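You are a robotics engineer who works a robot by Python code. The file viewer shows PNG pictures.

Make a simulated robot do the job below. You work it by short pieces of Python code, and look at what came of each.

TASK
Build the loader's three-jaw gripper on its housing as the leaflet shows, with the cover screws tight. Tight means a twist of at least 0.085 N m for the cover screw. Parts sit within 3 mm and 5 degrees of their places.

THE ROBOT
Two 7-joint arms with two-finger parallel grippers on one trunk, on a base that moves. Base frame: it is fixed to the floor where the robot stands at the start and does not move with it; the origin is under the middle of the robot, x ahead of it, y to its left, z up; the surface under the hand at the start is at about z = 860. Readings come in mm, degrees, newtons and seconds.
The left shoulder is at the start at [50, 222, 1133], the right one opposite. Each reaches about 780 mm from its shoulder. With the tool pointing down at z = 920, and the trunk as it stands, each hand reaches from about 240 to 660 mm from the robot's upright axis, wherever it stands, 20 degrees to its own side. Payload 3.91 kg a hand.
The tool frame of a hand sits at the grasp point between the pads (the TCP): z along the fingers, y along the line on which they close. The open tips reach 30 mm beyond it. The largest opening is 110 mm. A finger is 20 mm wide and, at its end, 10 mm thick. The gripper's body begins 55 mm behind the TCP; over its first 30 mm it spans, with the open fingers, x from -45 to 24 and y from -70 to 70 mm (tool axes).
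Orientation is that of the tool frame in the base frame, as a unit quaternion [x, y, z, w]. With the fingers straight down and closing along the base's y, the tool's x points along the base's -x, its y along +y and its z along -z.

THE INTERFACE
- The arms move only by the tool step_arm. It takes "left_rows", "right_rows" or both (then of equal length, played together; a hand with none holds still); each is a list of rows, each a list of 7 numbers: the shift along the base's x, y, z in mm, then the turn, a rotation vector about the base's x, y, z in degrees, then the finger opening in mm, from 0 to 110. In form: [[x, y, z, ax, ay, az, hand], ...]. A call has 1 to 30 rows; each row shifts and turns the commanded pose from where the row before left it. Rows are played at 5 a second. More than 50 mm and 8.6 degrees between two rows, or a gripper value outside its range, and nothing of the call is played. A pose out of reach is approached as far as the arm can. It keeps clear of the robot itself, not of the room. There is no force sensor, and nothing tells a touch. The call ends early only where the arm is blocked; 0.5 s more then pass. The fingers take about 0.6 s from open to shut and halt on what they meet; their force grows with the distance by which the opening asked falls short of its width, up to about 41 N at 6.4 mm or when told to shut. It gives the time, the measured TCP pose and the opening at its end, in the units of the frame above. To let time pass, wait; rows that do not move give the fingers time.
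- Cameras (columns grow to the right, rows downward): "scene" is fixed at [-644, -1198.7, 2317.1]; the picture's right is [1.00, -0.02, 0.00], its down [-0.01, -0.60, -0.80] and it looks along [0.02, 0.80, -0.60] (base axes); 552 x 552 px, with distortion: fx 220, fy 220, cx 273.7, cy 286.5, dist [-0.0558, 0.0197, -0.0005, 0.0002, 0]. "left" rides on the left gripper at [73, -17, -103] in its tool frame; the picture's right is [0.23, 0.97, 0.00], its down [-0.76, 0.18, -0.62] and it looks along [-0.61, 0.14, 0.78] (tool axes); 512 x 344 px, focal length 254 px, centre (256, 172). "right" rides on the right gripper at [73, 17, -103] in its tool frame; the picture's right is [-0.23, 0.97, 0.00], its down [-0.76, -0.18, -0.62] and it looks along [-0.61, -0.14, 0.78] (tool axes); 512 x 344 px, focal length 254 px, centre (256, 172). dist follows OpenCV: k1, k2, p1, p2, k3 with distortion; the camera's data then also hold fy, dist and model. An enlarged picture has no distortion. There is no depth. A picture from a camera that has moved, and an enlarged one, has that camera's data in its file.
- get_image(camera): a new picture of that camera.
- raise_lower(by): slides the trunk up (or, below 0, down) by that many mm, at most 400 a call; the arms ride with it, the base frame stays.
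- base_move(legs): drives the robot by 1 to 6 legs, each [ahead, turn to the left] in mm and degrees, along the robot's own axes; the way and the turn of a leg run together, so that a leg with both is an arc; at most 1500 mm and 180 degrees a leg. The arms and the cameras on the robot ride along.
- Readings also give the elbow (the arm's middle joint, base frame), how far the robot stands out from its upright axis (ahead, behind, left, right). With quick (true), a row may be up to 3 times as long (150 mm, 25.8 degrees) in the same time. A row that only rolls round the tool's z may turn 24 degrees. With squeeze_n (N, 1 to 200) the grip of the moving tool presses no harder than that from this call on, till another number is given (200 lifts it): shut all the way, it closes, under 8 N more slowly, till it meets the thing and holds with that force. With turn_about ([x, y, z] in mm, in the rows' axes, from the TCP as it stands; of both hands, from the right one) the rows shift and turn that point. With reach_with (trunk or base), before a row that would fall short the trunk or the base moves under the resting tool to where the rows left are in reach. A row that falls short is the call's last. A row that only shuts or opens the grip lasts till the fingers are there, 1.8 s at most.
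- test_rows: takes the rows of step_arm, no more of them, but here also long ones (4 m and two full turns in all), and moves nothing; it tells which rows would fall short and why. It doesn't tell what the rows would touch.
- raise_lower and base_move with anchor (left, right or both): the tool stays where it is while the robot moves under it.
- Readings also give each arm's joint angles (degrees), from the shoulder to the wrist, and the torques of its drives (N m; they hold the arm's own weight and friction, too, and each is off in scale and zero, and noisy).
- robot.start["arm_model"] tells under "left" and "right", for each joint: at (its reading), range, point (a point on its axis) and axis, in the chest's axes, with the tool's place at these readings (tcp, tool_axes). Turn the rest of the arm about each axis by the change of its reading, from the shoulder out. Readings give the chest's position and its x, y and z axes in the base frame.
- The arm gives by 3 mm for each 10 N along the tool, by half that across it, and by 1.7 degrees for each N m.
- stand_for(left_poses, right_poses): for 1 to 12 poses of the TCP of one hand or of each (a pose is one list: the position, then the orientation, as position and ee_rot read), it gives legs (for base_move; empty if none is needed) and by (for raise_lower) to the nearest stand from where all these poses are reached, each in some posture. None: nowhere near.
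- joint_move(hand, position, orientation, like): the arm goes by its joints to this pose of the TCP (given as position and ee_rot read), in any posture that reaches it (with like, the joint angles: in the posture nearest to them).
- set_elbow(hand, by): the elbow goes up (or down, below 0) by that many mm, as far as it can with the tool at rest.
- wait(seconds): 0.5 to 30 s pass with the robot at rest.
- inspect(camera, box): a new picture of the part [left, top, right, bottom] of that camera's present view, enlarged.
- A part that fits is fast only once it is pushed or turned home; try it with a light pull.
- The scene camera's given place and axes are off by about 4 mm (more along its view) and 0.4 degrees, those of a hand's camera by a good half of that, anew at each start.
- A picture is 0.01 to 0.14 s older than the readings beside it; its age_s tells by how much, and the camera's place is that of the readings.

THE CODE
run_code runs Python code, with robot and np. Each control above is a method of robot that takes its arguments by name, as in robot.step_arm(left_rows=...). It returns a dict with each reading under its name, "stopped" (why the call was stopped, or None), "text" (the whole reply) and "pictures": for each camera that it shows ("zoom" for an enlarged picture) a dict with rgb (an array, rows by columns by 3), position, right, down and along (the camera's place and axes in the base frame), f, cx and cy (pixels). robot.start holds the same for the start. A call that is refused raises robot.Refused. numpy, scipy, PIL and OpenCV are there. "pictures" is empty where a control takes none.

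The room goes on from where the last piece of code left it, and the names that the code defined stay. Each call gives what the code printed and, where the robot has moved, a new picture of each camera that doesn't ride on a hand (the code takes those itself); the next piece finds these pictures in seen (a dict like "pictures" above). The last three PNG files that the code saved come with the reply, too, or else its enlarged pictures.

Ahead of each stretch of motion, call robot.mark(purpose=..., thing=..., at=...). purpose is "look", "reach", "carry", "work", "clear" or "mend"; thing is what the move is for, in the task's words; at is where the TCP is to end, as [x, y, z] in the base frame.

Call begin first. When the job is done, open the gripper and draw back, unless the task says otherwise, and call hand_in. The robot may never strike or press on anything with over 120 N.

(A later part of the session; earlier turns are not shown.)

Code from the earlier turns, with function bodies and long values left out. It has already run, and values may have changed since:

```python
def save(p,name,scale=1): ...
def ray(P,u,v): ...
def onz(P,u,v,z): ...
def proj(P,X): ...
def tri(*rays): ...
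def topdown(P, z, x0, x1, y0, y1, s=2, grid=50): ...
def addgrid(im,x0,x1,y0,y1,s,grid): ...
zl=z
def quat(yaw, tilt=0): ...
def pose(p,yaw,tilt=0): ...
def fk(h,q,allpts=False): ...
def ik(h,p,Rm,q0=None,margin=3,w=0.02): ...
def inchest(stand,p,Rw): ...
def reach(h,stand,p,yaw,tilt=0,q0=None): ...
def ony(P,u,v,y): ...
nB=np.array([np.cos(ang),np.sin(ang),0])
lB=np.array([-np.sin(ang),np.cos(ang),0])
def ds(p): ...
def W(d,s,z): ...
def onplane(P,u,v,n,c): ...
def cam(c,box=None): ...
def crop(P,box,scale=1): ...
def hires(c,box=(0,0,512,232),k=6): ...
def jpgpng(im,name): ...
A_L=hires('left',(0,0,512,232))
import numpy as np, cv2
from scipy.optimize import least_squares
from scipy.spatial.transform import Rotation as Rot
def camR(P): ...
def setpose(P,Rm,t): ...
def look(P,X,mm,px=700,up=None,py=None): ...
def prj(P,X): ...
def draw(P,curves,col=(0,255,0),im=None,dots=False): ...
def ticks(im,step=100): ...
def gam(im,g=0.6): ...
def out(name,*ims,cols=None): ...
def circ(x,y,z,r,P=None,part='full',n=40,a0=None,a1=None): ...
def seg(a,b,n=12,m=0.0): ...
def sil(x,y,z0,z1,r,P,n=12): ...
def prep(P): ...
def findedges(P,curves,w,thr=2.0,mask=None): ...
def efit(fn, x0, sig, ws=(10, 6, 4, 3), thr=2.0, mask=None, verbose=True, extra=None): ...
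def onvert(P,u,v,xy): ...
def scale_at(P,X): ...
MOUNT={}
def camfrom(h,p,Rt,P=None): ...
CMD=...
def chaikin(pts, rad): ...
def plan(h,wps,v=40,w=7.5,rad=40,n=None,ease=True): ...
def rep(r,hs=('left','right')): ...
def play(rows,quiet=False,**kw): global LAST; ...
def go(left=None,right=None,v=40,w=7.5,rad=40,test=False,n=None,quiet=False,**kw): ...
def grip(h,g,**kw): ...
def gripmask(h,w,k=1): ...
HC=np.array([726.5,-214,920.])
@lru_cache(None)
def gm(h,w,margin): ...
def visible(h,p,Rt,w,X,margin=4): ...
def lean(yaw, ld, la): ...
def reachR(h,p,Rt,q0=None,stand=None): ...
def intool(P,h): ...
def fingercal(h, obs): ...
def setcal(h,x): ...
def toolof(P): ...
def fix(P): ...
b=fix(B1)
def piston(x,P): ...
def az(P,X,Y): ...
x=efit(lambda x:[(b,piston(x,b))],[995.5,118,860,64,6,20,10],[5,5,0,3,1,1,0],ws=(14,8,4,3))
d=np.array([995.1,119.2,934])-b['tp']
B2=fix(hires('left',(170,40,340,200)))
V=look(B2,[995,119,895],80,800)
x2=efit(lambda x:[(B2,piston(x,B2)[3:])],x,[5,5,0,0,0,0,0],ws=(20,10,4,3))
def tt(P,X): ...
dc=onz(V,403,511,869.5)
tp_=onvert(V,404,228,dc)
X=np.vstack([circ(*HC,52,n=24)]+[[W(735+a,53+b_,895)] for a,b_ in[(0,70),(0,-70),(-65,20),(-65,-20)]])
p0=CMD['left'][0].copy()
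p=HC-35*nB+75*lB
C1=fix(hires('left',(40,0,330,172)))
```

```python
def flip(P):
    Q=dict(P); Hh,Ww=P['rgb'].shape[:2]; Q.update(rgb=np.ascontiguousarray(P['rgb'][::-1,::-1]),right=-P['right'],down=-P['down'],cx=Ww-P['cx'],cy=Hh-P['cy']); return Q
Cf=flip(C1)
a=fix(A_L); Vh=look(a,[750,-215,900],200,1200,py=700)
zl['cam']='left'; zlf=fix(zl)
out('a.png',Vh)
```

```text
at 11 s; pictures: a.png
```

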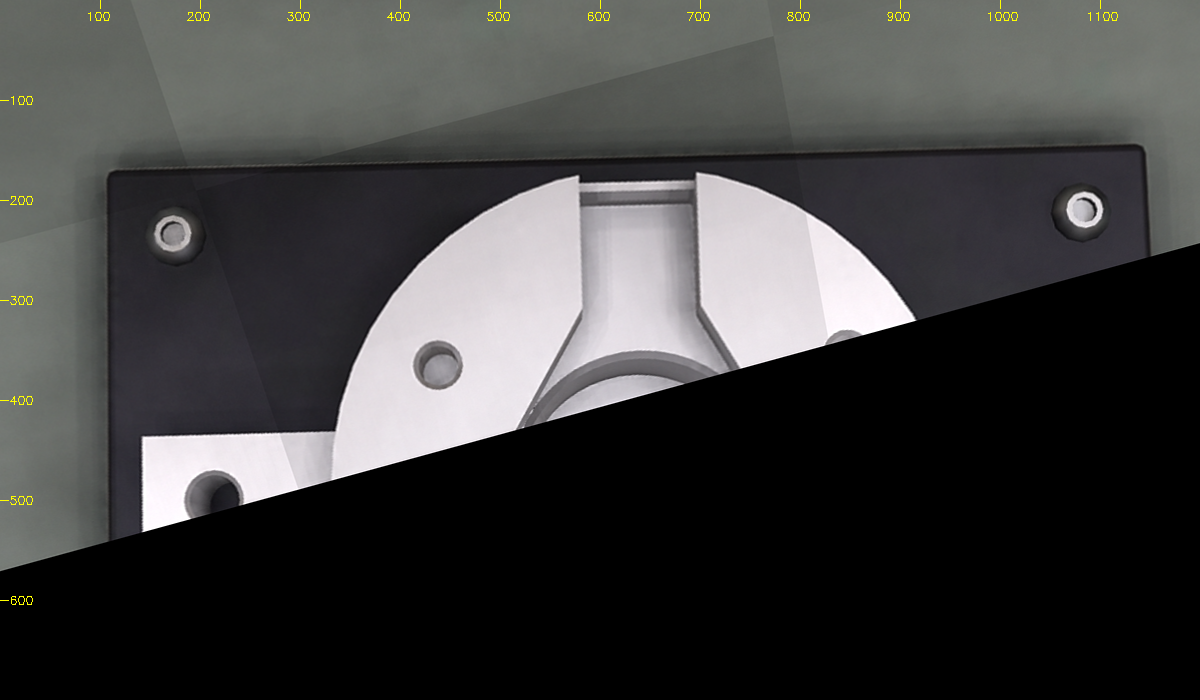

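```python
def rz(a,p):
    return np.asarray(p,float)@Rot.from_euler('z',a,degrees=True).as_matrix().T
def dcam(P,d):
    return setpose(P,Rot.from_rotvec(np.radians(d[3:6])).as_matrix()@camR(P),P['position']+d[:3])
names='cx cy yaw H rh hw xo xi Hf ys hs bw bl hp px py hpt qx qy qw qx2 sx1 sx2 sy hsc'.split()
x0=[726.5,-212,-21.5,58,36,9.5,48,26,46,68,34,11,80,8,-65,20,34,-80,35,28,-52,50,-80,80,12]
def hp(D):
    g=D; o={}
    for k,a_ in enumerate((0,120,-120)):
        for s,sn in((1,'L'),(-1,'R')):
            o[f'o{k}{sn}']=rz(a_,[g['xo'],s*g['hw'],g['H']]); o[f'i{k}{sn}']=rz(a_,[g['xi'],s*g['hw'],g['H']]); o[f'f{k}{sn}']=rz(a_,[g['xi'],s*g['hw'],g['Hf']])
    for k,a_ in(('FL',60),('N',180),('FR',-60)): o['h'+k]=rz(a_,[g['rh'],0,g['H']])
    for s,sn in((1,'L'),(-1,'R')):
        o['s'+sn]=[0,s*g['ys'],g['hs']]; o['bf'+sn]=[g['bw'],s*g['bl'],g['hs']]; o['bn'+sn]=[-g['bw'],s*g['bl'],g['hs']]; o['bb'+sn]=[-g['bw'],s*g['bl'],g['hp']]
        o['p'+sn]=[g['px'],s*g['py'],g['hpt']]; o['q'+sn]=[g['qx'],s*g['qy'],g['hpt']]; o['r'+sn]=[g['qx2'],s*g['qy'],g['hpt']]; o['t'+sn]=[g['qx2'],s*g['qw'],g['hpt']]
        o['cF'+sn]=[g['sx1'],s*g['sy'],g['hsc']]; o['cN'+sn]=[g['sx2'],s*g['sy'],g['hsc']]
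    return o
OB=[(Cf,dict(hFL=(799,246),hFR=(1215,334),hN=(996,647),o0L=(949,127),o0R=(1063,149),i0L=(944,233),i0R=(1063,257),o1R=(679,426),i1R=(810,389),o1L=(729,546),i1L=(867,504),
   i2L=(1196,473),o2L=(1337,577),i2R=(1133,566),o2R=(1277,679),f0R=(1038,296),f1R=(795,425),f2L=(1162,509),sR=(1405,583),bfR=(1474,535),bnR=(1497,671),bbR=(1422,713),
   pL=(762,916),pR=(1079,1003),rL=(686,737),qL=(651,993),rR=(1177,865),tR=(1093,842),tL=(765,756),cNL=(348,890),cFR=(1371,375))),
 (Vh,dict(hFL=(437,365),o0L=(579,176),o0R=(697,173),i0L=(581,309),i0R=(700,305),sL=(214,498),bfL=(142,437),cFL=(173,233),cFR=(1084,209))),
 (zlf,dict(cNR=(429/2,288/2),cNL=(853/2,492/2),sL=(744/2,632/2)))]
def res(x):
    D=dict(zip(names,x)); pts=hp(D); o=[]; n=len(names)
    for j,(P,ob) in enumerate(OB):
        d=x[n+6*j:n+6*j+6]; Q=dcam(P,d)
        for k,uv in ob.items(): o+=list((prj(Q,rz(D['yaw'],pts[k])+[D['cx'],D['cy'],860])-uv)/1.2)
        o+=list(d/([.6]*3+[.1]*3))
    return np.r_[o,(x[:n]-x0)/20]
s=least_squares(res,np.r_[x0,np.zeros(18)]); sd=np.sqrt(np.diag(np.linalg.inv(s.jac.T@s.jac)))
HD=dict(zip(names,s.x)); print({k:(round(float(v),2),round(float(e),2)) for k,v,e in zip(names,s.x,sd)}); print(s.x[len(names):].round(2)); print((s.fun*1.2).round(1))
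```

```text
{'cx': (726.74, 0.62), 'cy': (-211.75, 0.57), 'yaw': (-21.55, 0.08), 'H': (65.84, 1.16), 'rh': (36.9, 0.18), 'hw': (9.28, 0.06), 'xo': (47.78, 0.21), 'xi': (26.68, 0.13), 'Hf': (52.37, 1.23), 'ys': (71.69, 0.32), 'hs': (34.05, 1.3), 'bw': (10.85, 0.12), 'bl': (83.68, 0.36), 'hp': (10.58, 1.44), 'px': (-69.77, 0.33), 'py': (21.88, 0.15), 'hpt': (30.13, 1.35), 'qx': (-82.8, 0.4), 'qy': (35.89, 0.18), 'qw': (23.99, 0.16), 'qx2': (-48.88, 0.25), 'sx1': (48.79, 0.3), 'sx2': (-78.77, 0.4), 'sy': (81.7, 0.35), 'hsc': (13.45, 1.45)}
[-0.39 -0.29 -0.5   0.08  0.01 -0.05  0.12  0.16  0.38  0.08 -0.02  0.03
  0.27  0.13  0.11  0.02 -0.07  0.05]
[-0.6  0.7  0.2  0.5 -0.5  0.3  0.7  0.1 -0.6  0.2  0.7 -0.2  0.2  0.3
  1.2 -1.   1.  -1.2 -0.  -0.1 -1.4  0.8 -0.2  1.1  0.3 -0.4  0.2  1.5
  0.8 -0.6 -0.6  1.  -0.2 -0.9 -0.4 -1.2 -0.2  0.1 -0.1 -0.1  0.8  1.1
 -0.8 -1.5  0.6 -0.3  0.4  0.4  0.1 -0.7  0.   0.   0.1 -0.4 -0.6  0.4
 -0.7  0.7 -0.1  0.1 -0.5 -0.2 -0.8 -0.6 -1.   0.9  0.1 -0.6  0.6 -0.2
 -0.7 -0.6 -0.7 -0.6  0.9 -0.4  0.6  0.5 -0.1  1.3 -0.1 -0.3 -0.6 -0.4
 -0.   0.6  0.2  0.3  0.8  0.9 -0.3  0.3  0.3  0.5 -0.2  0.4  0.2 -0.
  0.5  0.3  0.2  0.2 -0.9  0.6  0.   0.  -0.   0.5  0.1 -0.  -0.   0.
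  0.4  0.2  0.  -0.   0.2  0.2 -0.3  0.1 -0.2 -0.2  0.1 -0.2  0.2 -0.1
  0.1  0.1  0.1]
at 11 s; pictures: none, as the robot has not moved
```

```python
fixed=dict(ys=72,bl=84,px=-70,py=22,qx=-83,qy=36,qw=24,sx1=49,sx2=-79,sy=82)
def res2(x):
    D=dict(zip(names,x)); return np.r_[res(x),[(D[k]-v)/.1 for k,v in fixed.items()]]
s=least_squares(res2,s.x); HD=dict(zip(names,s.x)); print({k:round(float(v),2) for k,v in HD.items()}); print(s.x[len(names):].round(2))
dC1=s.x[len(names):len(names)+6]
HO=np.array([HD['cx'],HD['cy'],860.]); HY=HD['yaw']
def hw_(p): return rz(HY,p)+HO          # housing frame -> world
def wh(p): return rz(-HY,np.asarray(p)-HO)
def hedges(D,top=True):
    o=hp(D); E=[]
    if top:
        for k in range(3):
            for sn in 'LR': E.append(seg(o[f'o{k}{sn}'],o[f'i{k}{sn}'],8,.12))
            E.append(seg(o[f'i{k}L'],o[f'i{(k+1)%3}R'],12,.08))
            E.append(circ(0,0,D['H'],D['R'],a0=120*k+14,a1=120*k+106,n=24))
        for k in('FL','N','FR'): E.append(circ(*o['h'+k],D['rhc'],n=14))
    for sn,sg in(('L',1),('R',-1)):
        E.append(circ(*o['s'+sn],D['rs'],n=16)); E.append(circ(*o['p'+sn],D['rp'],n=16))
        E.append(seg(o['bf'+sn],o['bn'+sn],8,.12))
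        for k in('bf','bn'): E.append(seg(o[k+sn],np.array(o[k+sn])*[1,.62,1],10,.08))
        E.append(seg(o['q'+sn],o['r'+sn],10,.08)); E.append(seg(o['r'+sn],o['t'+sn],5,.2))
    E.append(seg(o['qL'],o['qR'],20,.04))
    return E
HD.update(R=48.9,rhc=3.6,rs=5,rp=5)
Cc=dcam(Cf,dC1)
def bore(x,P): 
    b_=az(P,HO[0],HO[1])+180
    return [circ(HO[0],HO[1],860+HD['Hf'],x[0],a0=b_-80,a1=b_+20),circ(HO[0],HO[1],860+HD['Hf']-x[2],x[1],a0=b_-80,a1=b_+30),circ(HO[0],HO[1],860+x[3],x[1],a0=b_-40,a1=b_+40)]
xb=[21.8,20.6,1.2,24]
out('a.png',draw(Cc,[hw_(e) for e in hedges(HD)]+bore(xb,Cc)))
```

```text
{'cx': 727.01, 'cy': -211.97, 'yaw': -21.55, 'H': 64.98, 'rh': 37.02, 'hw': 9.31, 'xo': 47.93, 'xi': 26.76, 'Hf': 51.46, 'ys': 71.98, 'hs': 32.99, 'bw': 10.89, 'bl': 83.99, 'hp': 9.44, 'px': -69.99, 'py': 21.98, 'hpt': 29.11, 'qx': -83.02, 'qy': 36.0, 'qw': 24.03, 'qx2': -49.03, 'sx1': 48.99, 'sx2': -79.0, 'sy': 81.99, 'hsc': 12.3}
[-0.36 -0.25 -0.65  0.09  0.02 -0.05  0.21  0.07  0.6   0.07 -0.04  0.03
  0.15  0.18  0.04  0.03 -0.04  0.05]
at 11 s; pictures: a.png
```

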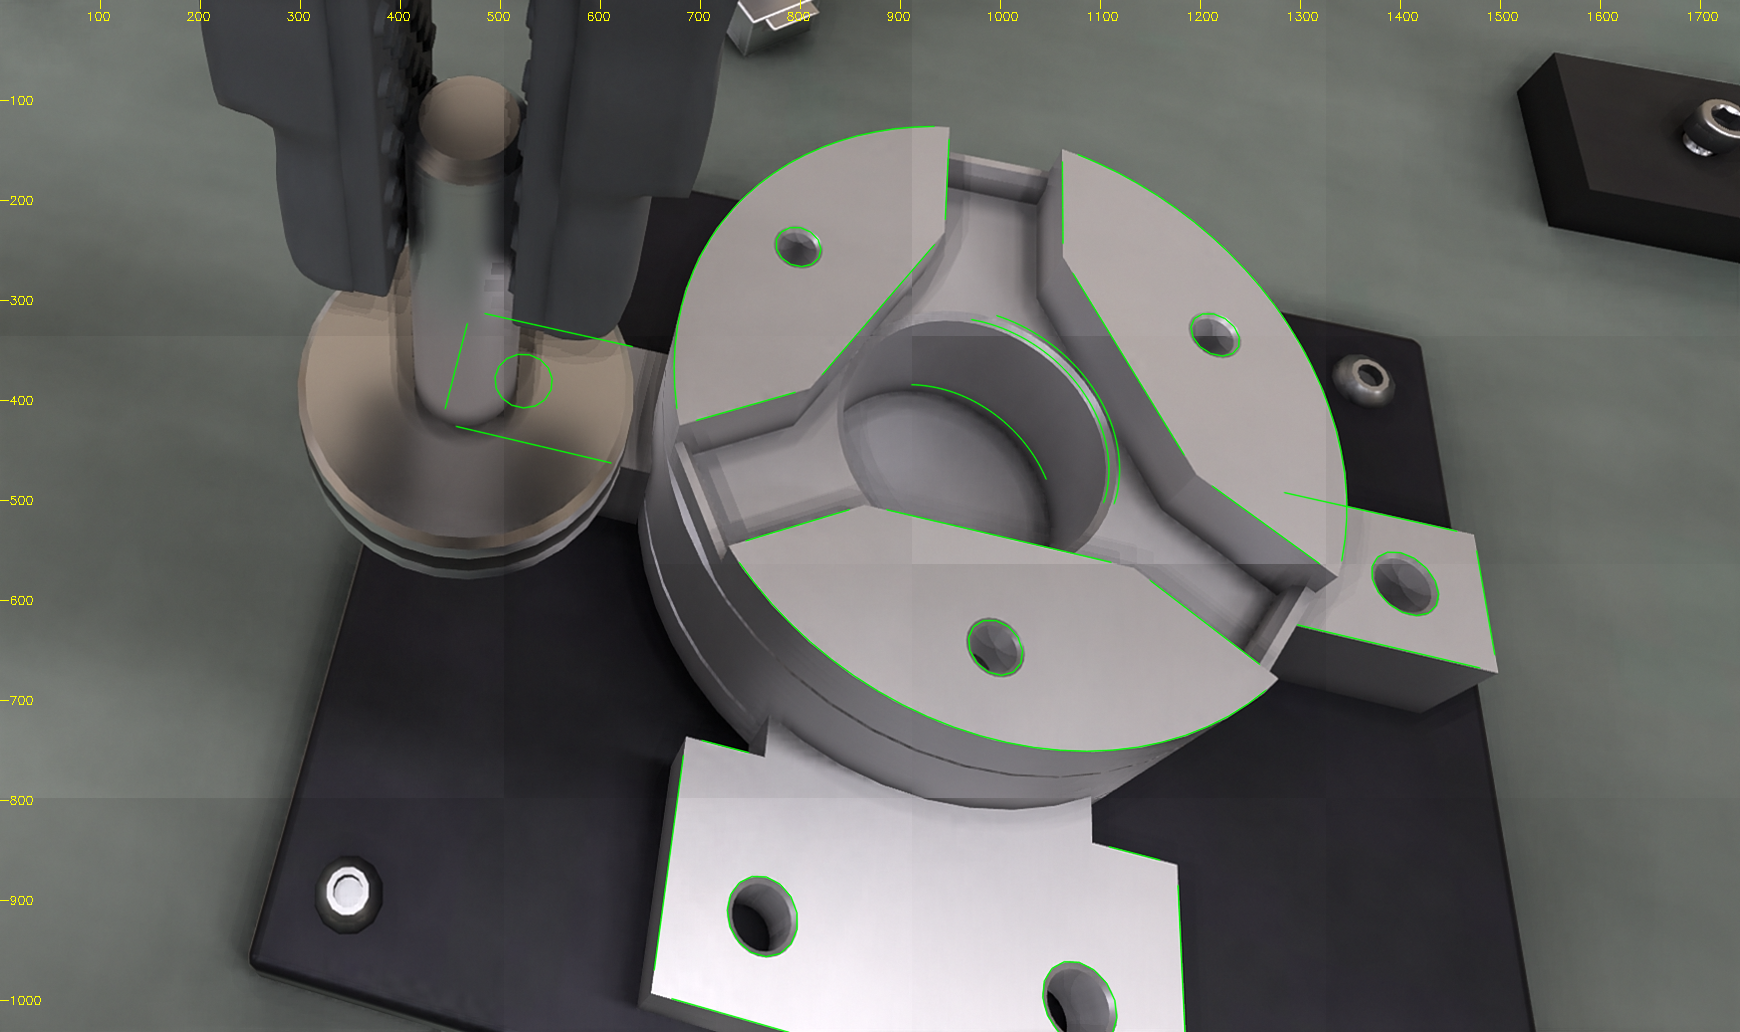

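```python
def fingerhulls(w):
    o=[]
    for s in(-1,1):
        for z0,z1,t,xx in[(8,30.5,10.5,10.3),(-55,9,17,11)]:
            o.append(np.array([[x,s*y,z] for x in(-xx,xx) for y in(w/2-.6,w/2+t) for z in(z0,z1)]))
    o.append(np.array([[x,y,z] for x in(-45,24) for y in(-75,75) for z in(-53,-75)]))
    return o
def cylpts(x,y,z0,z1,r): return np.vstack([circ(x,y,z0,r,n=17),circ(x,y,z1,r,n=17)])
def hullmask(P,hulls,dil=7):
    m=np.zeros(P['rgb'].shape[:2],np.uint8)
    for Hh in hulls:
        if ((Hh-P['position'])@P['along']).min()<3: continue
        cv2.fillConvexPoly(m,cv2.convexHull(np.int32(np.clip(prj(P,Hh),-2e4,2e4))),1)
    return cv2.dilate(m,np.ones((2*dil+1,)*2,np.uint8))
def behindcyl(c,X,cyl):
    x,y,z0,z1,r=cyl; d=c-X; t=np.linspace(0.0,1,2)
    ta=np.clip((z0-X[:,2])/d[:,2],0,1); tb=np.clip((z1-X[:,2])/d[:,2],0,1)
    a=X[:,:2]-[x,y]; tc=np.clip(-(a*d[:,:2]).sum(1)/((d[:,:2]**2).sum(1)+1e-9),ta,tb)
    return (tb>ta+1e-4)&(np.linalg.norm(a+tc[:,None]*d[:,:2],axis=1)<r)
def tw(P,X): return np.asarray(X)@P['tR'].T+P['tp']
def mkmask(P,w,held=(),cyls=(),hulls=()):
    m=hullmask(P,[tw(P,h) for h in fingerhulls(w)+list(held)]+list(hulls))
    def f(Q,UV,X):
        uv=np.clip(UV.astype(int),0,np.array(m.shape[::-1])-1); ok=m[uv[:,1],uv[:,0]]==0
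        for c in cyls: ok&=~behindcyl(Q['position'],X,c)
        return ok
    return f
def withtool(P):
    h=P['cam']; P['tR']=camR(P)@MOUNT[h][0].T; P['tp']=P['position']-P['tR']@MOUNT[h][1]; return P
OCC=[(HO[0],HO[1],865,860+HD['H']-.5,50.5)]
EDG=[hw_(e) for e in hedges(HD)]
def locate(P,w,held=(),edges=None,occ=None,hulls=(),d0=None,ws=(16,9,5,3),show=None):
    edges=edges or EDG; mk=mkmask(P,w,held,occ or OCC,hulls); prep(P)
    d=efit(lambda d:[(dcam(P,d),edges)],np.zeros(6) if d0 is None else d0,[1.5]*3+[.12]*3,ws=ws,mask=mk)
    Q=withtool(dcam(P,d)); Q['d']=d
    if show:
        X=np.vstack(edges); ok=mk(Q,prj(Q,X),X); out(show,draw(Q,[X[ok]],dots=True)[::-1,::-1])
    return Q
held=[cylpts(1,0,64,76,21),cylpts(1,0,6,66,7)]
Q=locate(C1,11,held); print(Q['tp'])
robot.mark(purpose='carry',thing='piston',at=[727,-212,957])
PIN=np.array([1.0,-0.15,75.2])
def tcpfor(Xw,ptool,Rt): return np.asarray(Xw)-Rt.apply(ptool)
tgt=tcpfor([HO[0],HO[1],933],PIN,quat(-21))
go(left=[(tgt+[-2,15,22],None,0),(tgt,None,0)],v=30,rad=20)
C2=fix(hires('left',(110,0,400,190))); Q=locate(C2,11,held,show='a.png'); print(C2['tp'],Q['tp'],CMD['left'][0])
```

```text
fit [-0.43, -0.28, -0.86, 0.08, -0.02, -0.06] sd [0.24, 0.23, 0.17, 0.05, 0.05, 0.03] n 289 / 368 med px 0.19
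[ 720.02745682 -129.25683014 1035.91496988]
left pos [727.1, -210.9, 1009.7] err [-0.9, 1.3, 1.5] rot err [-0.23, 0.04, -0.09] grip 11.0 
   q [107.6, 14.2, -94.9, 106.6, -73.8, 84.6, -89.1] tau [14.08, 1.73, 6.63, -1.73, 0.0, -0.21, -0.09] elbow [817.3, 64.4, 1220.1]
t 12.1 chest [410.4, -76.2, 1133.6] stopped None
fit [1.01, 0.45, 0.13, 0.07, -0.0, -0.03] sd [0.2, 0.21, 0.11, 0.05, 0.05, 0.03] n 234 / 368 med px 0.29
[ 726.63002348 -211.44473666 1010.11301141] [ 727.63990087 -210.89169895 1010.23009644] [ 727.99260216 -212.19195115 1008.2       ]
at 12 s; pictures: scene, a.png
```

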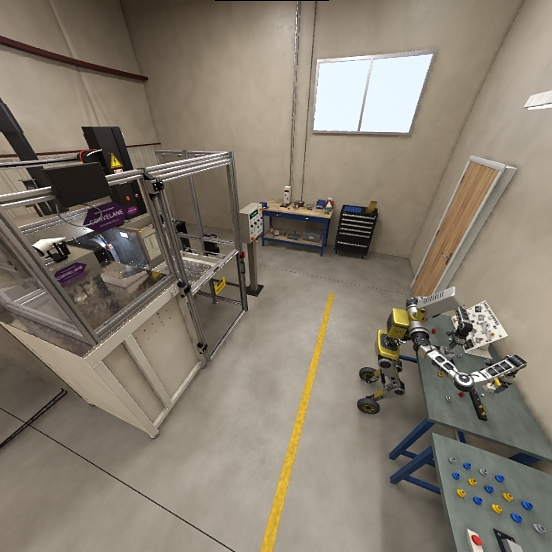

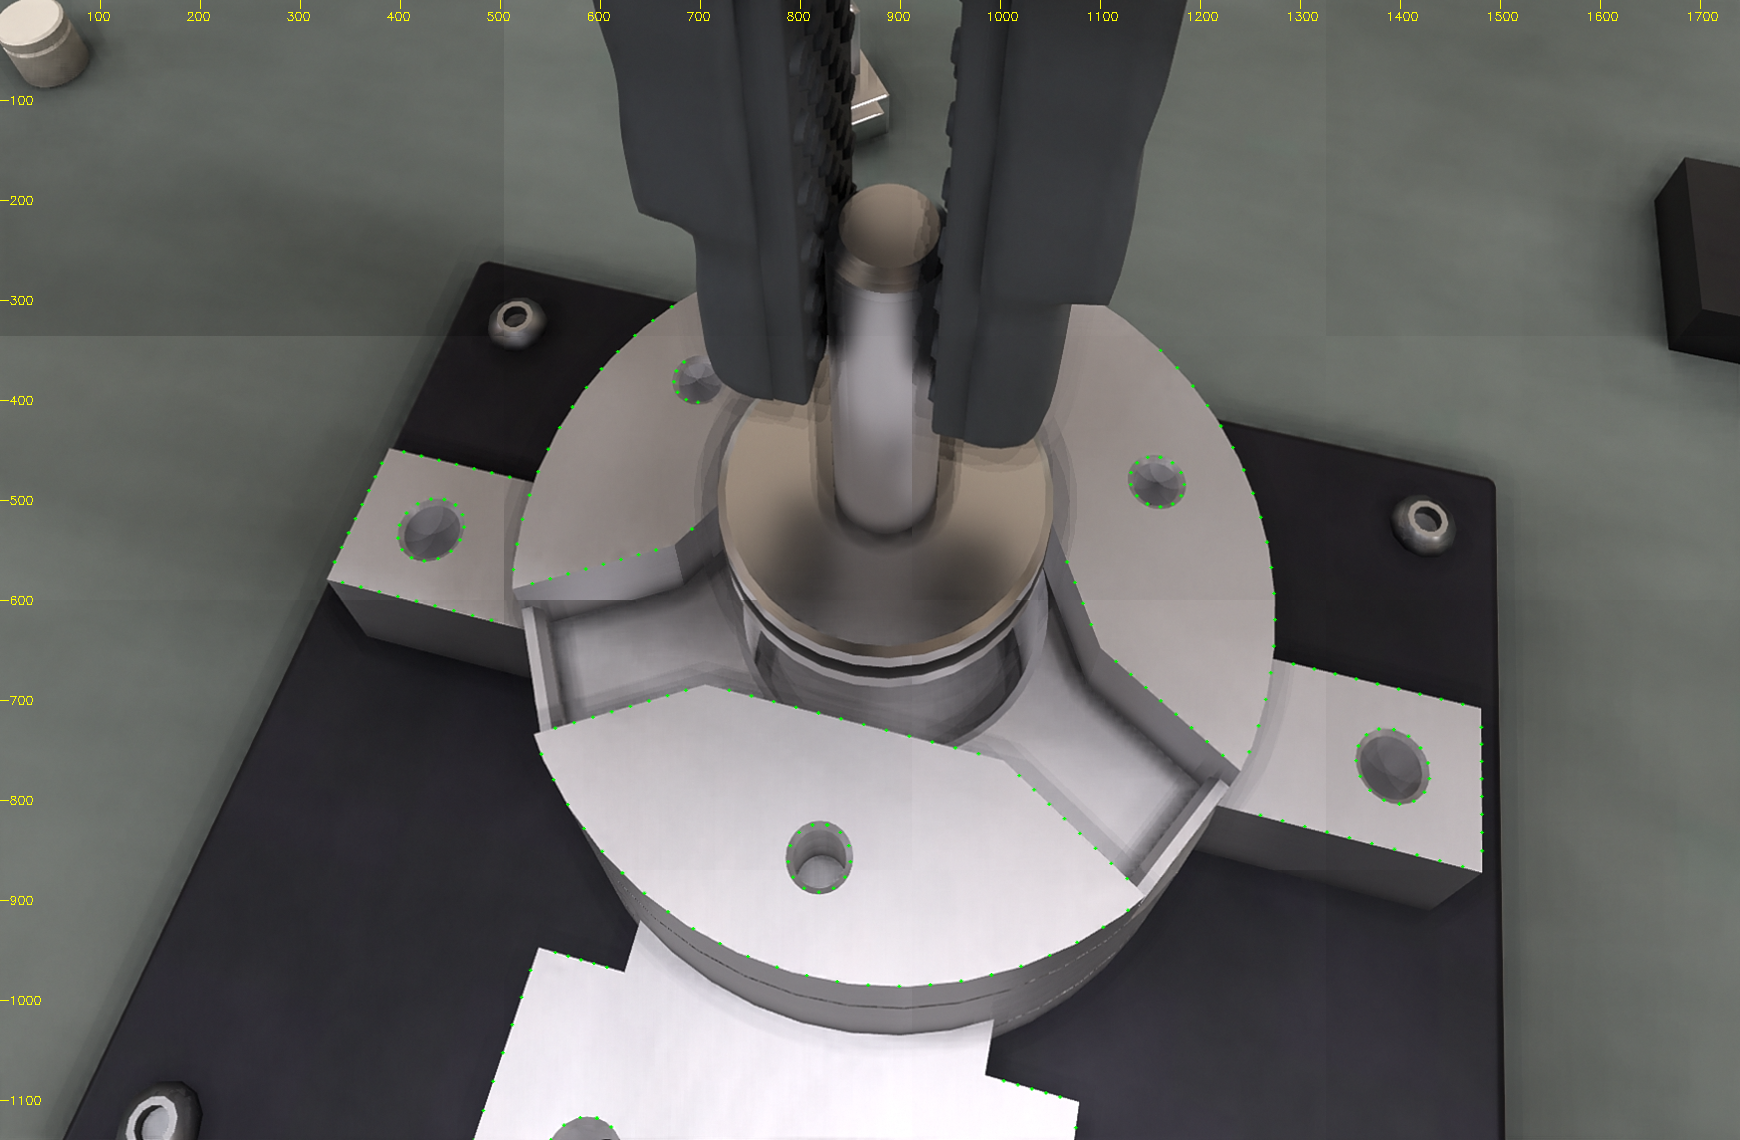

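```python
def place(curves,x):
    Rm=Rot.from_rotvec(np.radians([x[3],x[4],0])).as_matrix()@Rot.from_euler('z',x[5],degrees=True).as_matrix()
    return [np.asarray(c)@Rm.T+x[:3] for c in curves]
def pist(x,P):
    a=az(P,x[0],x[1])
    return place([circ(0,0,10,x[6],a0=a-120,a1=a+120),circ(0,0,9,20,a0=a-120,a1=a+120),circ(0,0,x[7],4.7,n=24)]+[circ(0,0,0.8,20,a0=a-35,a1=a+35,n=12)],x)
c=tw(Q,PIN); print(c)
xp=efit(lambda x:[(Q,pist(x,Q))],[*c,0,0,0,19,66.5],[1,1,1,.5,.5,0,.3,1],ws=(4,3,2))
V=look(Q,c+[0,0,25],75,900); out('a.png',draw(V,pist(xp,V),dots=True))
print(tt(Q,xp[:3]),Rot.from_matrix(Q['tR']@quat(-21).as_matrix().T).as_rotvec(degrees=True))
```

```text
[ 726.74171351 -210.78505304  935.0287375 ]
fit [726.74, -210.75, 934.51, -0.19, 0.18, 0.0, 18.99, 66.85] sd [0.2, 0.08, 0.59, 0.1, 0.38, 0.0, 0.11, 0.54] n 60 / 116 med px 0.62
[ 1.01182813 -0.11702883 75.72143837] [-0.08599276 -0.06776746 -0.0717458 ]
at 12 s; pictures: a.png
```

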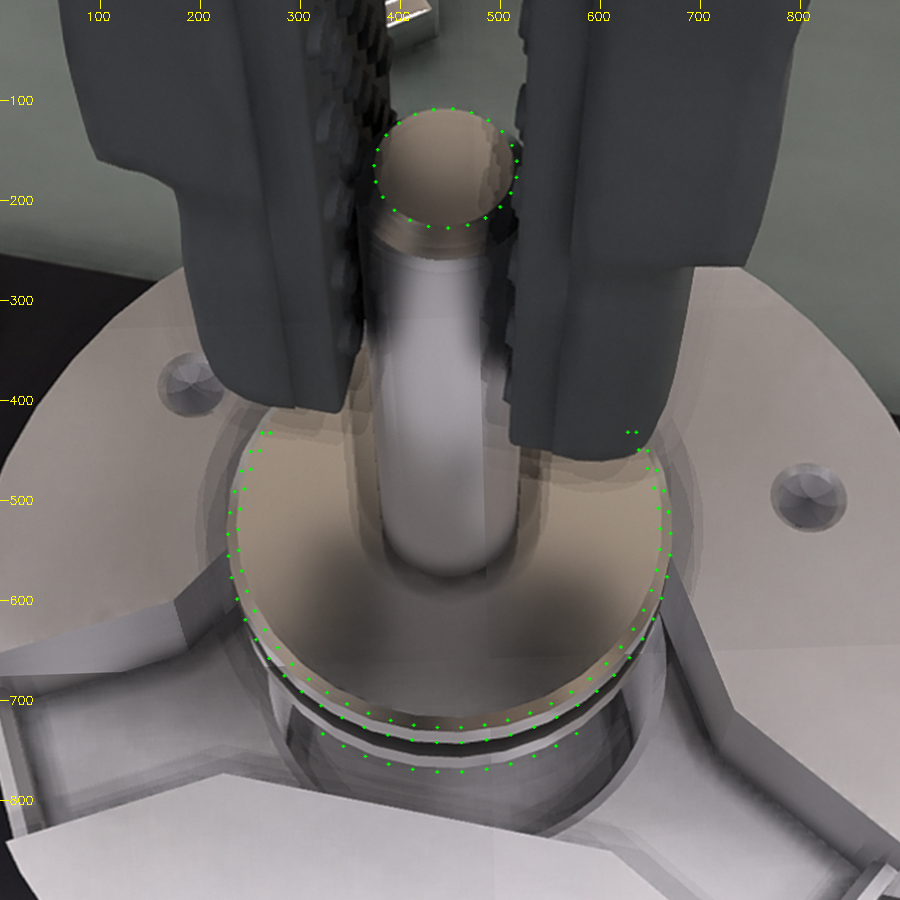

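```python
def pist(x,P):
    a=az(P,x[0],x[1])
    return place([circ(0,0,x[8],x[6],a0=a-110,a1=a+110),circ(0,0,x[8]-1,20,a0=a-110,a1=a+110),circ(0,0,x[7],4.7,n=24)],x)
xp=efit(lambda x:[(Q,pist(x,Q))],[726.9,-210.8,934.5,-.35,-.2,0,18.9,66.8,12],[1,1,0,.1,.1,0,.3,1.5,1.5],ws=(3,2,2),thr=.8)
def shift(h,d,g=None,dR=None,v=15,**kw):
    Rt=CMD[h][1] if dR is None else Rot.from_rotvec(np.radians(dR))*CMD[h][1]
    return go(**{h:[(CMD[h][0]+d,Rt,g)]},v=v,**kw)
e=np.r_[HO[:2]-xp[:2],0]; print(e)
p0=CMD['left'][0].copy()
go(left=[(p0+e+[0,0,-6],None,0),(p0+e+[0,0,906.5-xp[2]],None,0)],v=10,rad=3)
C3=fix(hires('left',(110,0,400,210))); Q=locate(C3,11,held); print(C3['tp'],Q['tp'],CMD['left'][0])
V=look(Q,[HO[0],HO[1],925],90,900); out('a.png',V)
```

```text
fit [727.29, -210.88, 934.5, -0.31, -0.2, 0.0, 18.99, 66.66, 11.58] sd [0.13, 0.04, 0.0, 0.06, 0.1, 0.0, 0.04, 0.23, 0.34] n 99 / 104 med px 0.35
[-0.28382146 -1.0970649   0.        ]
left pos [726.2, -211.8, 982.6] err [-1.5, 1.5, 2.4] rot err [-0.25, -0.07, -0.09] grip 11.0 
   q [104.9, 13.8, -97.3, 107.5, -77.4, 82.1, -88.0] tau [14.18, 0.93, 6.58, -1.25, 0.14, -0.25, -0.07] elbow [819.3, 59.5, 1205.1]
t 13.3 chest [410.5, -76.2, 1133.6] stopped None
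fit [0.94, 0.05, -0.38, 0.04, -0.01, 0.04] sd [0.16, 0.17, 0.09, 0.05, 0.05, 0.03] n 223 / 368 med px 0.30
[ 726.08368976 -212.00354576  983.03116013] [ 727.04457743 -211.82863374  982.65049512] [ 727.7087807  -213.28901605  980.2       ]
at 13 s; pictures: scene, a.png
```

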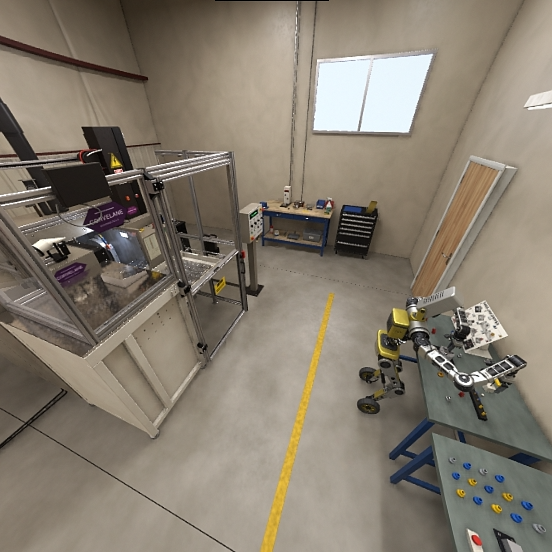

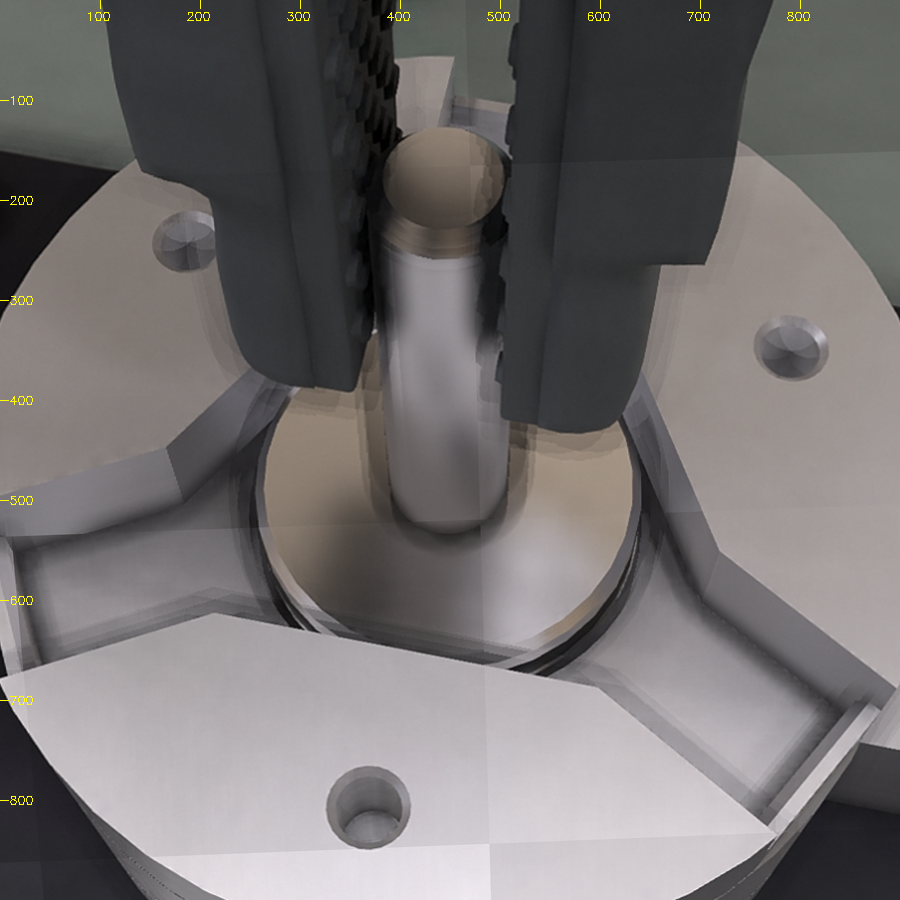

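```python
robot.mark(purpose='work',thing='piston',at=[727.3,-211.9,956])
shift('left',[0.3,0,-28],g=0,v=9)
C4=fix(hires('left',(110,0,400,230))); Q=locate(C4,11,held); print(C4['tp'],Q['tp'],CMD['left'][0])
V=look(Q,[HO[0],HO[1],925],90,900); out('a.png',draw(V,[circ(HO[0],HO[1],948.3,4.7),circ(HO[0],HO[1],893.3,19)],dots=True))
```

```text
left pos [726.9, -211.6, 955.9] err [-1.1, 1.7, 3.7] rot err [-0.15, -0.2, -0.09] grip 11.0 
   q [102.3, 13.3, -99.6, 107.8, -80.7, 80.0, -87.3] tau [11.6, -0.32, 4.69, -0.59, 0.3, -0.4, -0.09] elbow [821.3, 58.4, 1194.9]
t 14.5 chest [410.2, -76.0, 1133.8] stopped None
fit [0.45, -0.25, 0.19, 0.19, -0.04, -0.1] sd [0.12, 0.13, 0.08, 0.04, 0.05, 0.02] n 218 / 368 med px 0.31
[ 726.59316289 -211.79502441  956.5102466 ] [ 727.09596044 -211.83646861  956.71173286] [ 728.0087807  -213.28901605  952.2       ]
at 15 s; pictures: scene, a.png
```

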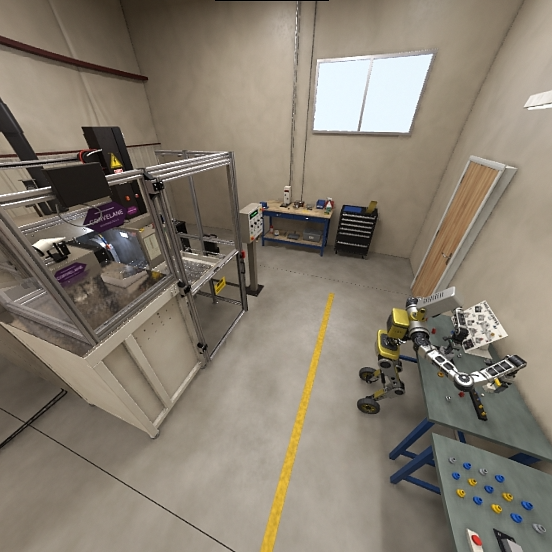

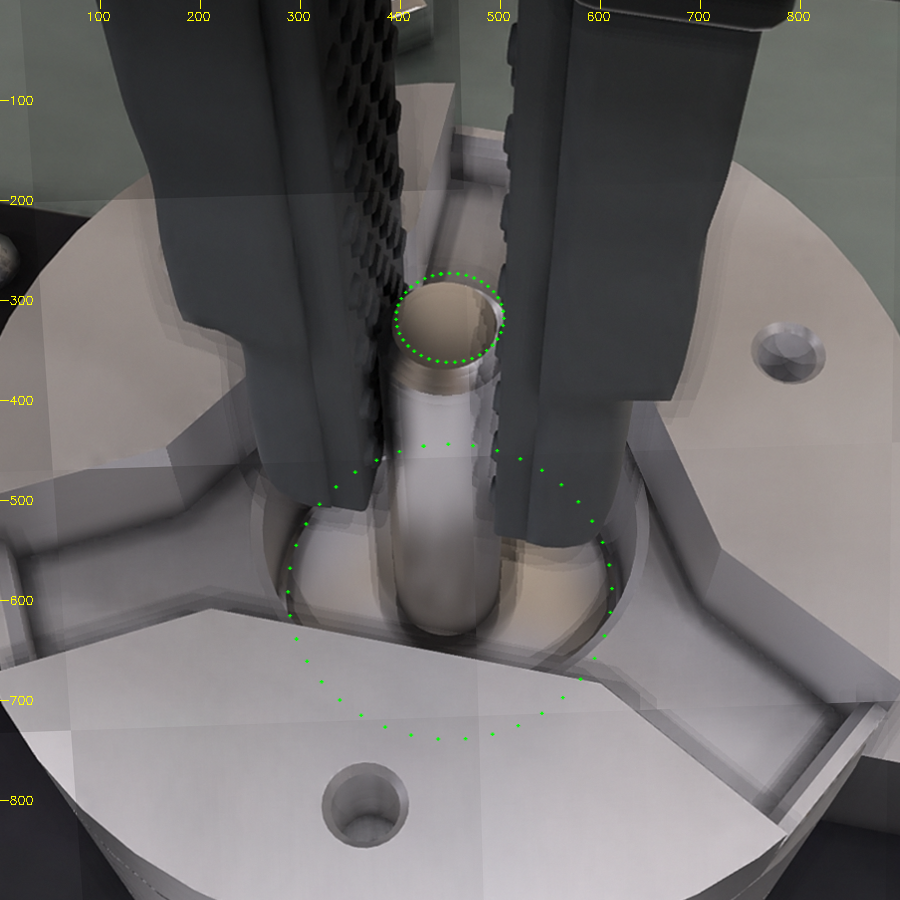

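```python
a=fix(A_L); Vs=look(a,[968,30,868],40,500)
def spring(x,P):
    A=az(P,x[0],x[1]); return [circ(x[0],x[1],x[2]+x[3]-1.1,x[4],P,'far'),circ(x[0],x[1],x[2]+1.1,x[4],P,'near')]+sil(x[0],x[1],x[2]+3,x[2]+x[3]-3,x[4],P)
xs=efit(lambda x:[(a,spring(x,a))],[968,30.5,859.5,17.5,9.4],[3,3,0,2,.5],ws=(8,4,3))
robot.mark(purpose='clear',thing='piston',at=[727,-212,1000])
play({'left':[[0,0,1.5,0,0,0,24]]},quiet=True)
p0=CMD['left'][0].copy()
robot.mark(purpose='reach',thing='spring',at=[xs[0],xs[1],899])
go(left=[(p0+[0,0,55],None,30),([xs[0]-40,xs[1]-40,1000],quat(-21),40),([xs[0]+.5,xs[1]-1,930],quat(-21),40)],rad=25)
D1=fix(hires('left',(170,20,340,180))); print(D1['tp'])
xs2=efit(lambda x:[(D1,spring(x,D1))],xs,[3,3,0,2,.5],ws=(20,10,4,3))
V=look(D1,[xs[0],xs[1],875],60,700); out('a.png',draw(Vs,spring(xs,Vs),dots=True),draw(V,spring(xs2,V),dots=True))
```

```text
fit [967.34, 28.74, 859.5, 18.39, 9.44] sd [0.15, 0.14, 0.0, 0.41, 0.08] n 64 / 64 med px 0.14
left pos [965.7, 29.7, 931.4] err [-2.1, 2.0, 1.4] rot err [0.02, 0.11, -0.09] grip 40.5 
   q [97.2, 53.9, -102.8, 91.1, -85.8, 83.1, -143.6] tau [13.74, -0.92, 6.38, -0.64, -0.07, -0.24, -0.07] elbow [796.6, 260.0, 1156.9]
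t 18.5 chest [408.7, -75.0, 1136.1] stopped None
[965.07561265  29.20864656 932.26450032]
fit [967.83, 30.32, 859.5, 19.18, 9.26] sd [0.11, 0.05, 0.0, 0.33, 0.07] n 63 / 64 med px 0.63
at 19 s; pictures: scene, a.png
```

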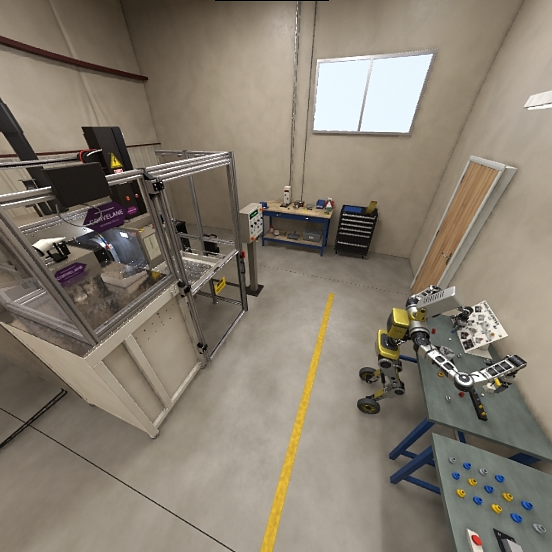

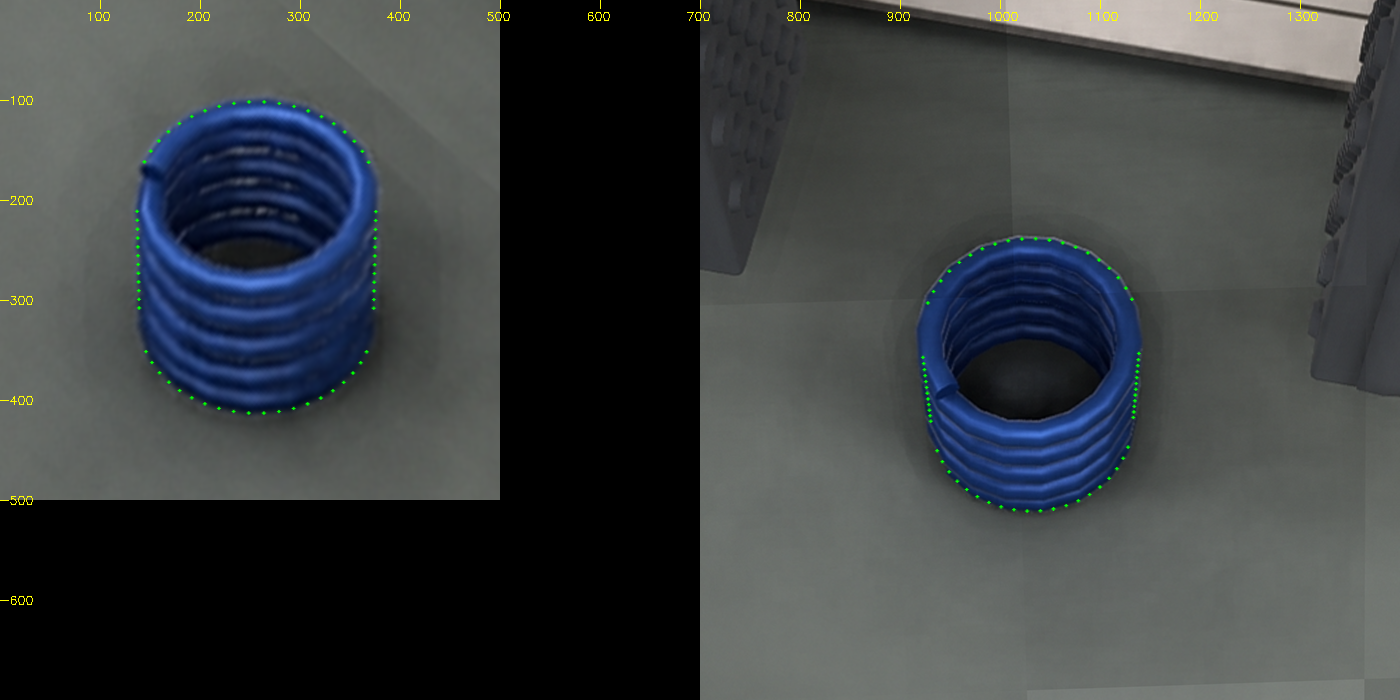

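```python
def descend(h,d,g,g0=None,v=20):
    p0=CMD[h][0].copy(); d=np.array(d,float)
    return go(**{h:[(p0+[d[0],d[1],d[2]*.45],None,g0 if g0 is not None else g),(p0+d,None,g)]},v=v,rad=10)
descend('left',[967.7-D1['tp'][0],30.4-D1['tp'][1],898.5-931.8],32)
grip('left',0)
D2=fix(hires('left',(190,60,320,190))); print(D2['tp'])
xs3=efit(lambda x:[(D2,spring(x,D2)[:2])],[967.7,30.4,859.5,19,9.45],[3,3,0,1,0],ws=(10,6,4,3))
V=look(D2,[xs3[0],xs3[1],872],50,700); out('a.png',draw(V,spring(xs3,V),dots=True)); print(tt(D2,xs3[:3]))
```

```text
left pos [968.9, 29.5, 898.4] err [-1.6, 0.6, 1.7] rot err [0.04, 0.23, -0.2] grip 32.5 
   q [93.4, 53.2, -103.7, 89.6, -87.8, 79.2, -144.3] tau [14.37, 0.17, 6.42, -0.58, -0.11, -0.18, -0.08] elbow [797.9, 255.2, 1142.9]
t 19.6 chest [408.8, -75.0, 1136.1] stopped None
left pos [968.9, 29.7, 898.5] err [-1.6, 0.8, 1.8] rot err [0.02, 0.11, -0.09] grip 18.8 
   q [93.4, 53.3, -103.7, 89.6, -87.8, 79.2, -144.2] tau [13.62, -0.71, 6.28, -0.75, 0.02, -0.18, -0.11] elbow [799.6, 257.3, 1141.9]
t 20.1 chest [408.7, -75.0, 1136.1] stopped None
[969.01080959  29.96139998 898.59481569]
fit [968.7, 30.16, 859.5, 18.2, 9.45] sd [0.06, 0.06, 0.0, 0.11, 0.0] n 38 / 40 med px 0.29
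[ 3.40419110e-01 -1.44933269e-02  3.90950972e+01]
at 20 s; pictures: scene, a.png
```

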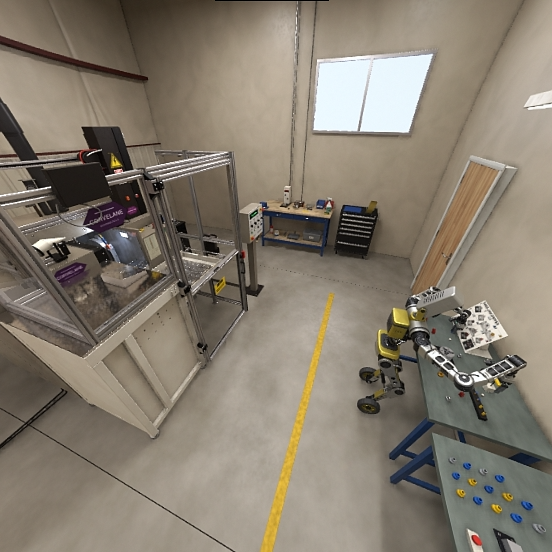

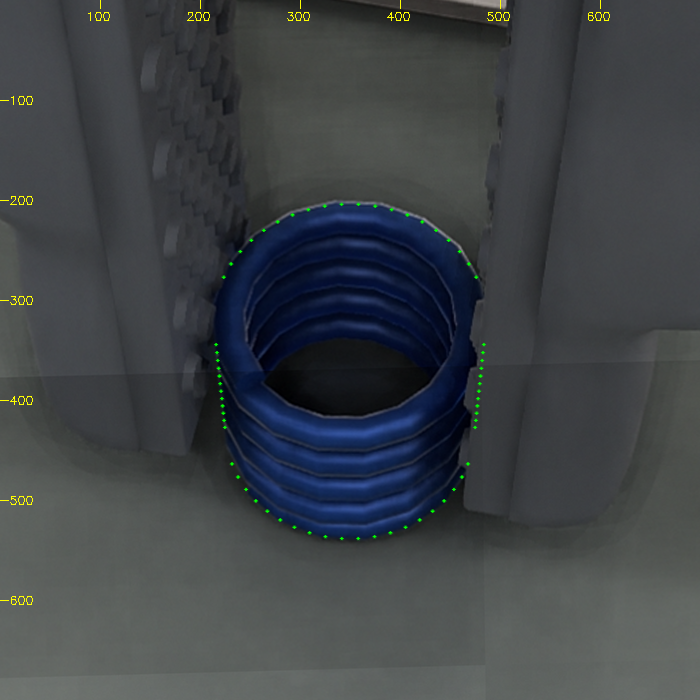

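```python
SP=np.array([0.35,0,39.1]); OFF={'left':np.array([-.6,1.4,2.2]),'right':np.zeros(3)}
robot.mark(purpose='carry',thing='spring',at=[727.3,-212,957])
p0=CMD['left'][0].copy(); tgt=tcpfor([HO[0],HO[1],959.5],SP,quat(-21))-OFF['left']
go(left=[(p0+[-15,-15,95],None,0),(tgt+[25,25,25],None,0),(tgt,None,0)],rad=50)
held=[cylpts(.35,0,20,40,10)]; OCC=OCC[:1]+[(HO[0],HO[1],890,948,7)]
D3=fix(hires('left',(110,0,400,200))); Q=locate(D3,18.8,held); print(D3['tp'],Q['tp'],CMD['left'][0])
c=tw(Q,SP); print('spring foot',c)
xs4=efit(lambda x:[(Q,spring(x,Q)[:2])],[*c,18.2,9.45],[1,1,0,1,0],ws=(4,3))
V=look(Q,[HO[0],HO[1],950],70,800); out('a.png',draw(V,spring(xs4,V)+[circ(HO[0],HO[1],947.5,4.7)]+sil(HO[0],HO[1],893,945,6,V),dots=True))
```

```text
left pos [726.8, -213.8, 999.0] err [-1.1, -0.3, 2.6] rot err [0.02, 0.11, -0.09] grip 18.8 
   q [107.0, 13.4, -96.5, 106.5, -74.6, 83.2, -88.9] tau [12.74, 1.5, 6.34, -1.58, -0.06, -0.29, -0.14] elbow [815.1, 60.4, 1215.4]
t 23.0 chest [409.5, -75.7, 1135.3] stopped None
fit [-0.7, 1.32, 0.4, 0.12, -0.09, -0.12] sd [0.18, 0.19, 0.1, 0.05, 0.05, 0.03] n 231 / 368 med px 0.29
[ 726.96892423 -214.28620626  998.09447004] [ 726.41003447 -212.90310978  998.58947106] [ 727.93201969 -213.49904905  996.4       ]
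spring foot [ 726.04908617 -212.61347767  959.49064333]
fit [726.1, -212.66, 959.49, 18.35, 9.45] sd [0.06, 0.05, 0.0, 0.12, 0.0] n 38 / 40 med px 0.41
at 23 s; pictures: scene, a.png
```

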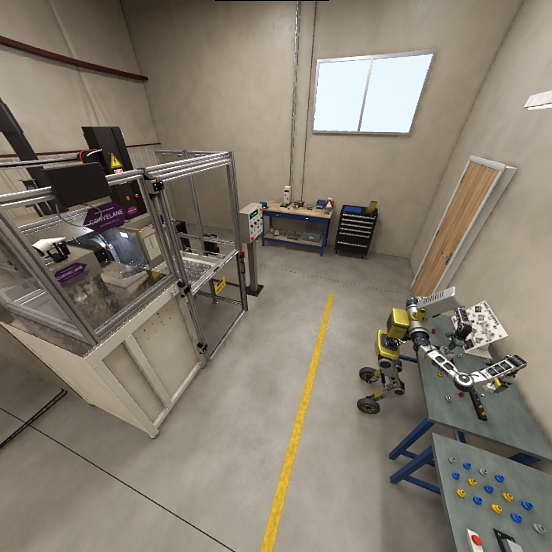

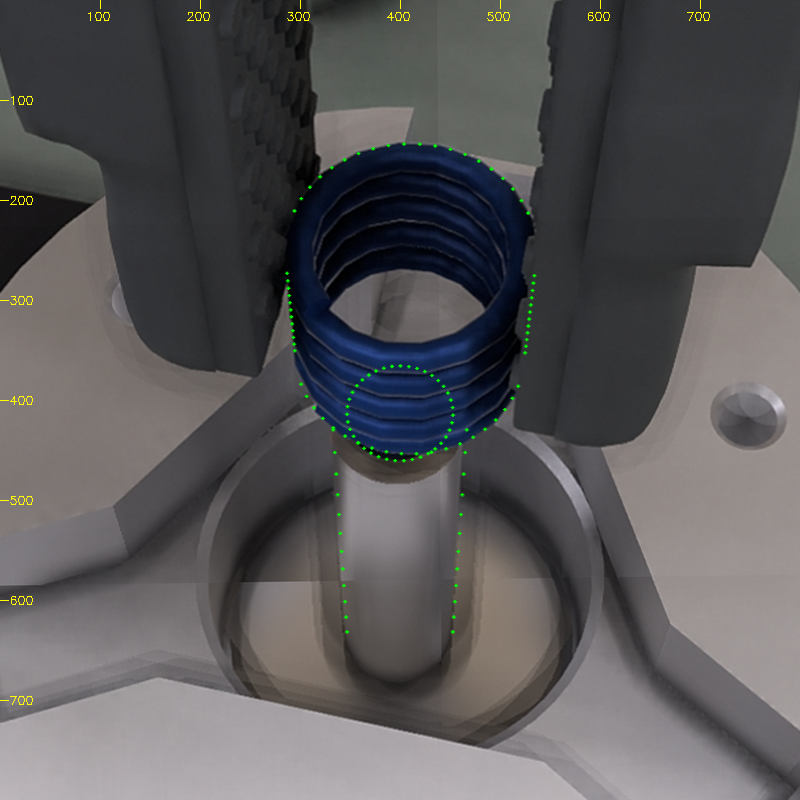

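```python
e=np.r_[HO[:2]-xs4[:2],0]; p0=CMD['left'][0].copy()
go(left=[(p0+e+[0,0,-7],None,0),(p0+e+[0,0,956.6-Q['tp'][2]],None,0)],v=11,rad=3)
D4=fix(hires('left',(110,0,400,230))); Q=locate(D4,18.8,held); print(Q['tp'])
V=look(Q,[HO[0],HO[1],930],70,800); out('a.png',draw(V,spring([*tw(Q,SP),18.3,9.45],V),dots=True))
```

```text
left pos [727.2, -212.6, 955.8] err [-1.6, 0.2, 1.4] rot err [0.02, 0.11, -0.09] grip 18.8 
   q [102.9, 13.2, -100.2, 107.8, -79.9, 79.5, -87.6] tau [12.99, 1.62, 6.02, -1.14, -0.06, -0.22, -0.15] elbow [822.1, 56.1, 1195.0]
t 24.4 chest [409.5, -75.7, 1135.3] stopped None
fit [-0.3, -0.54, -0.46, 0.15, -0.01, -0.11] sd [0.12, 0.13, 0.07, 0.04, 0.04, 0.02] n 224 / 368 med px 0.28
[ 726.45404891 -211.19011782  956.87067522]
at 24 s; pictures: scene, a.png
```

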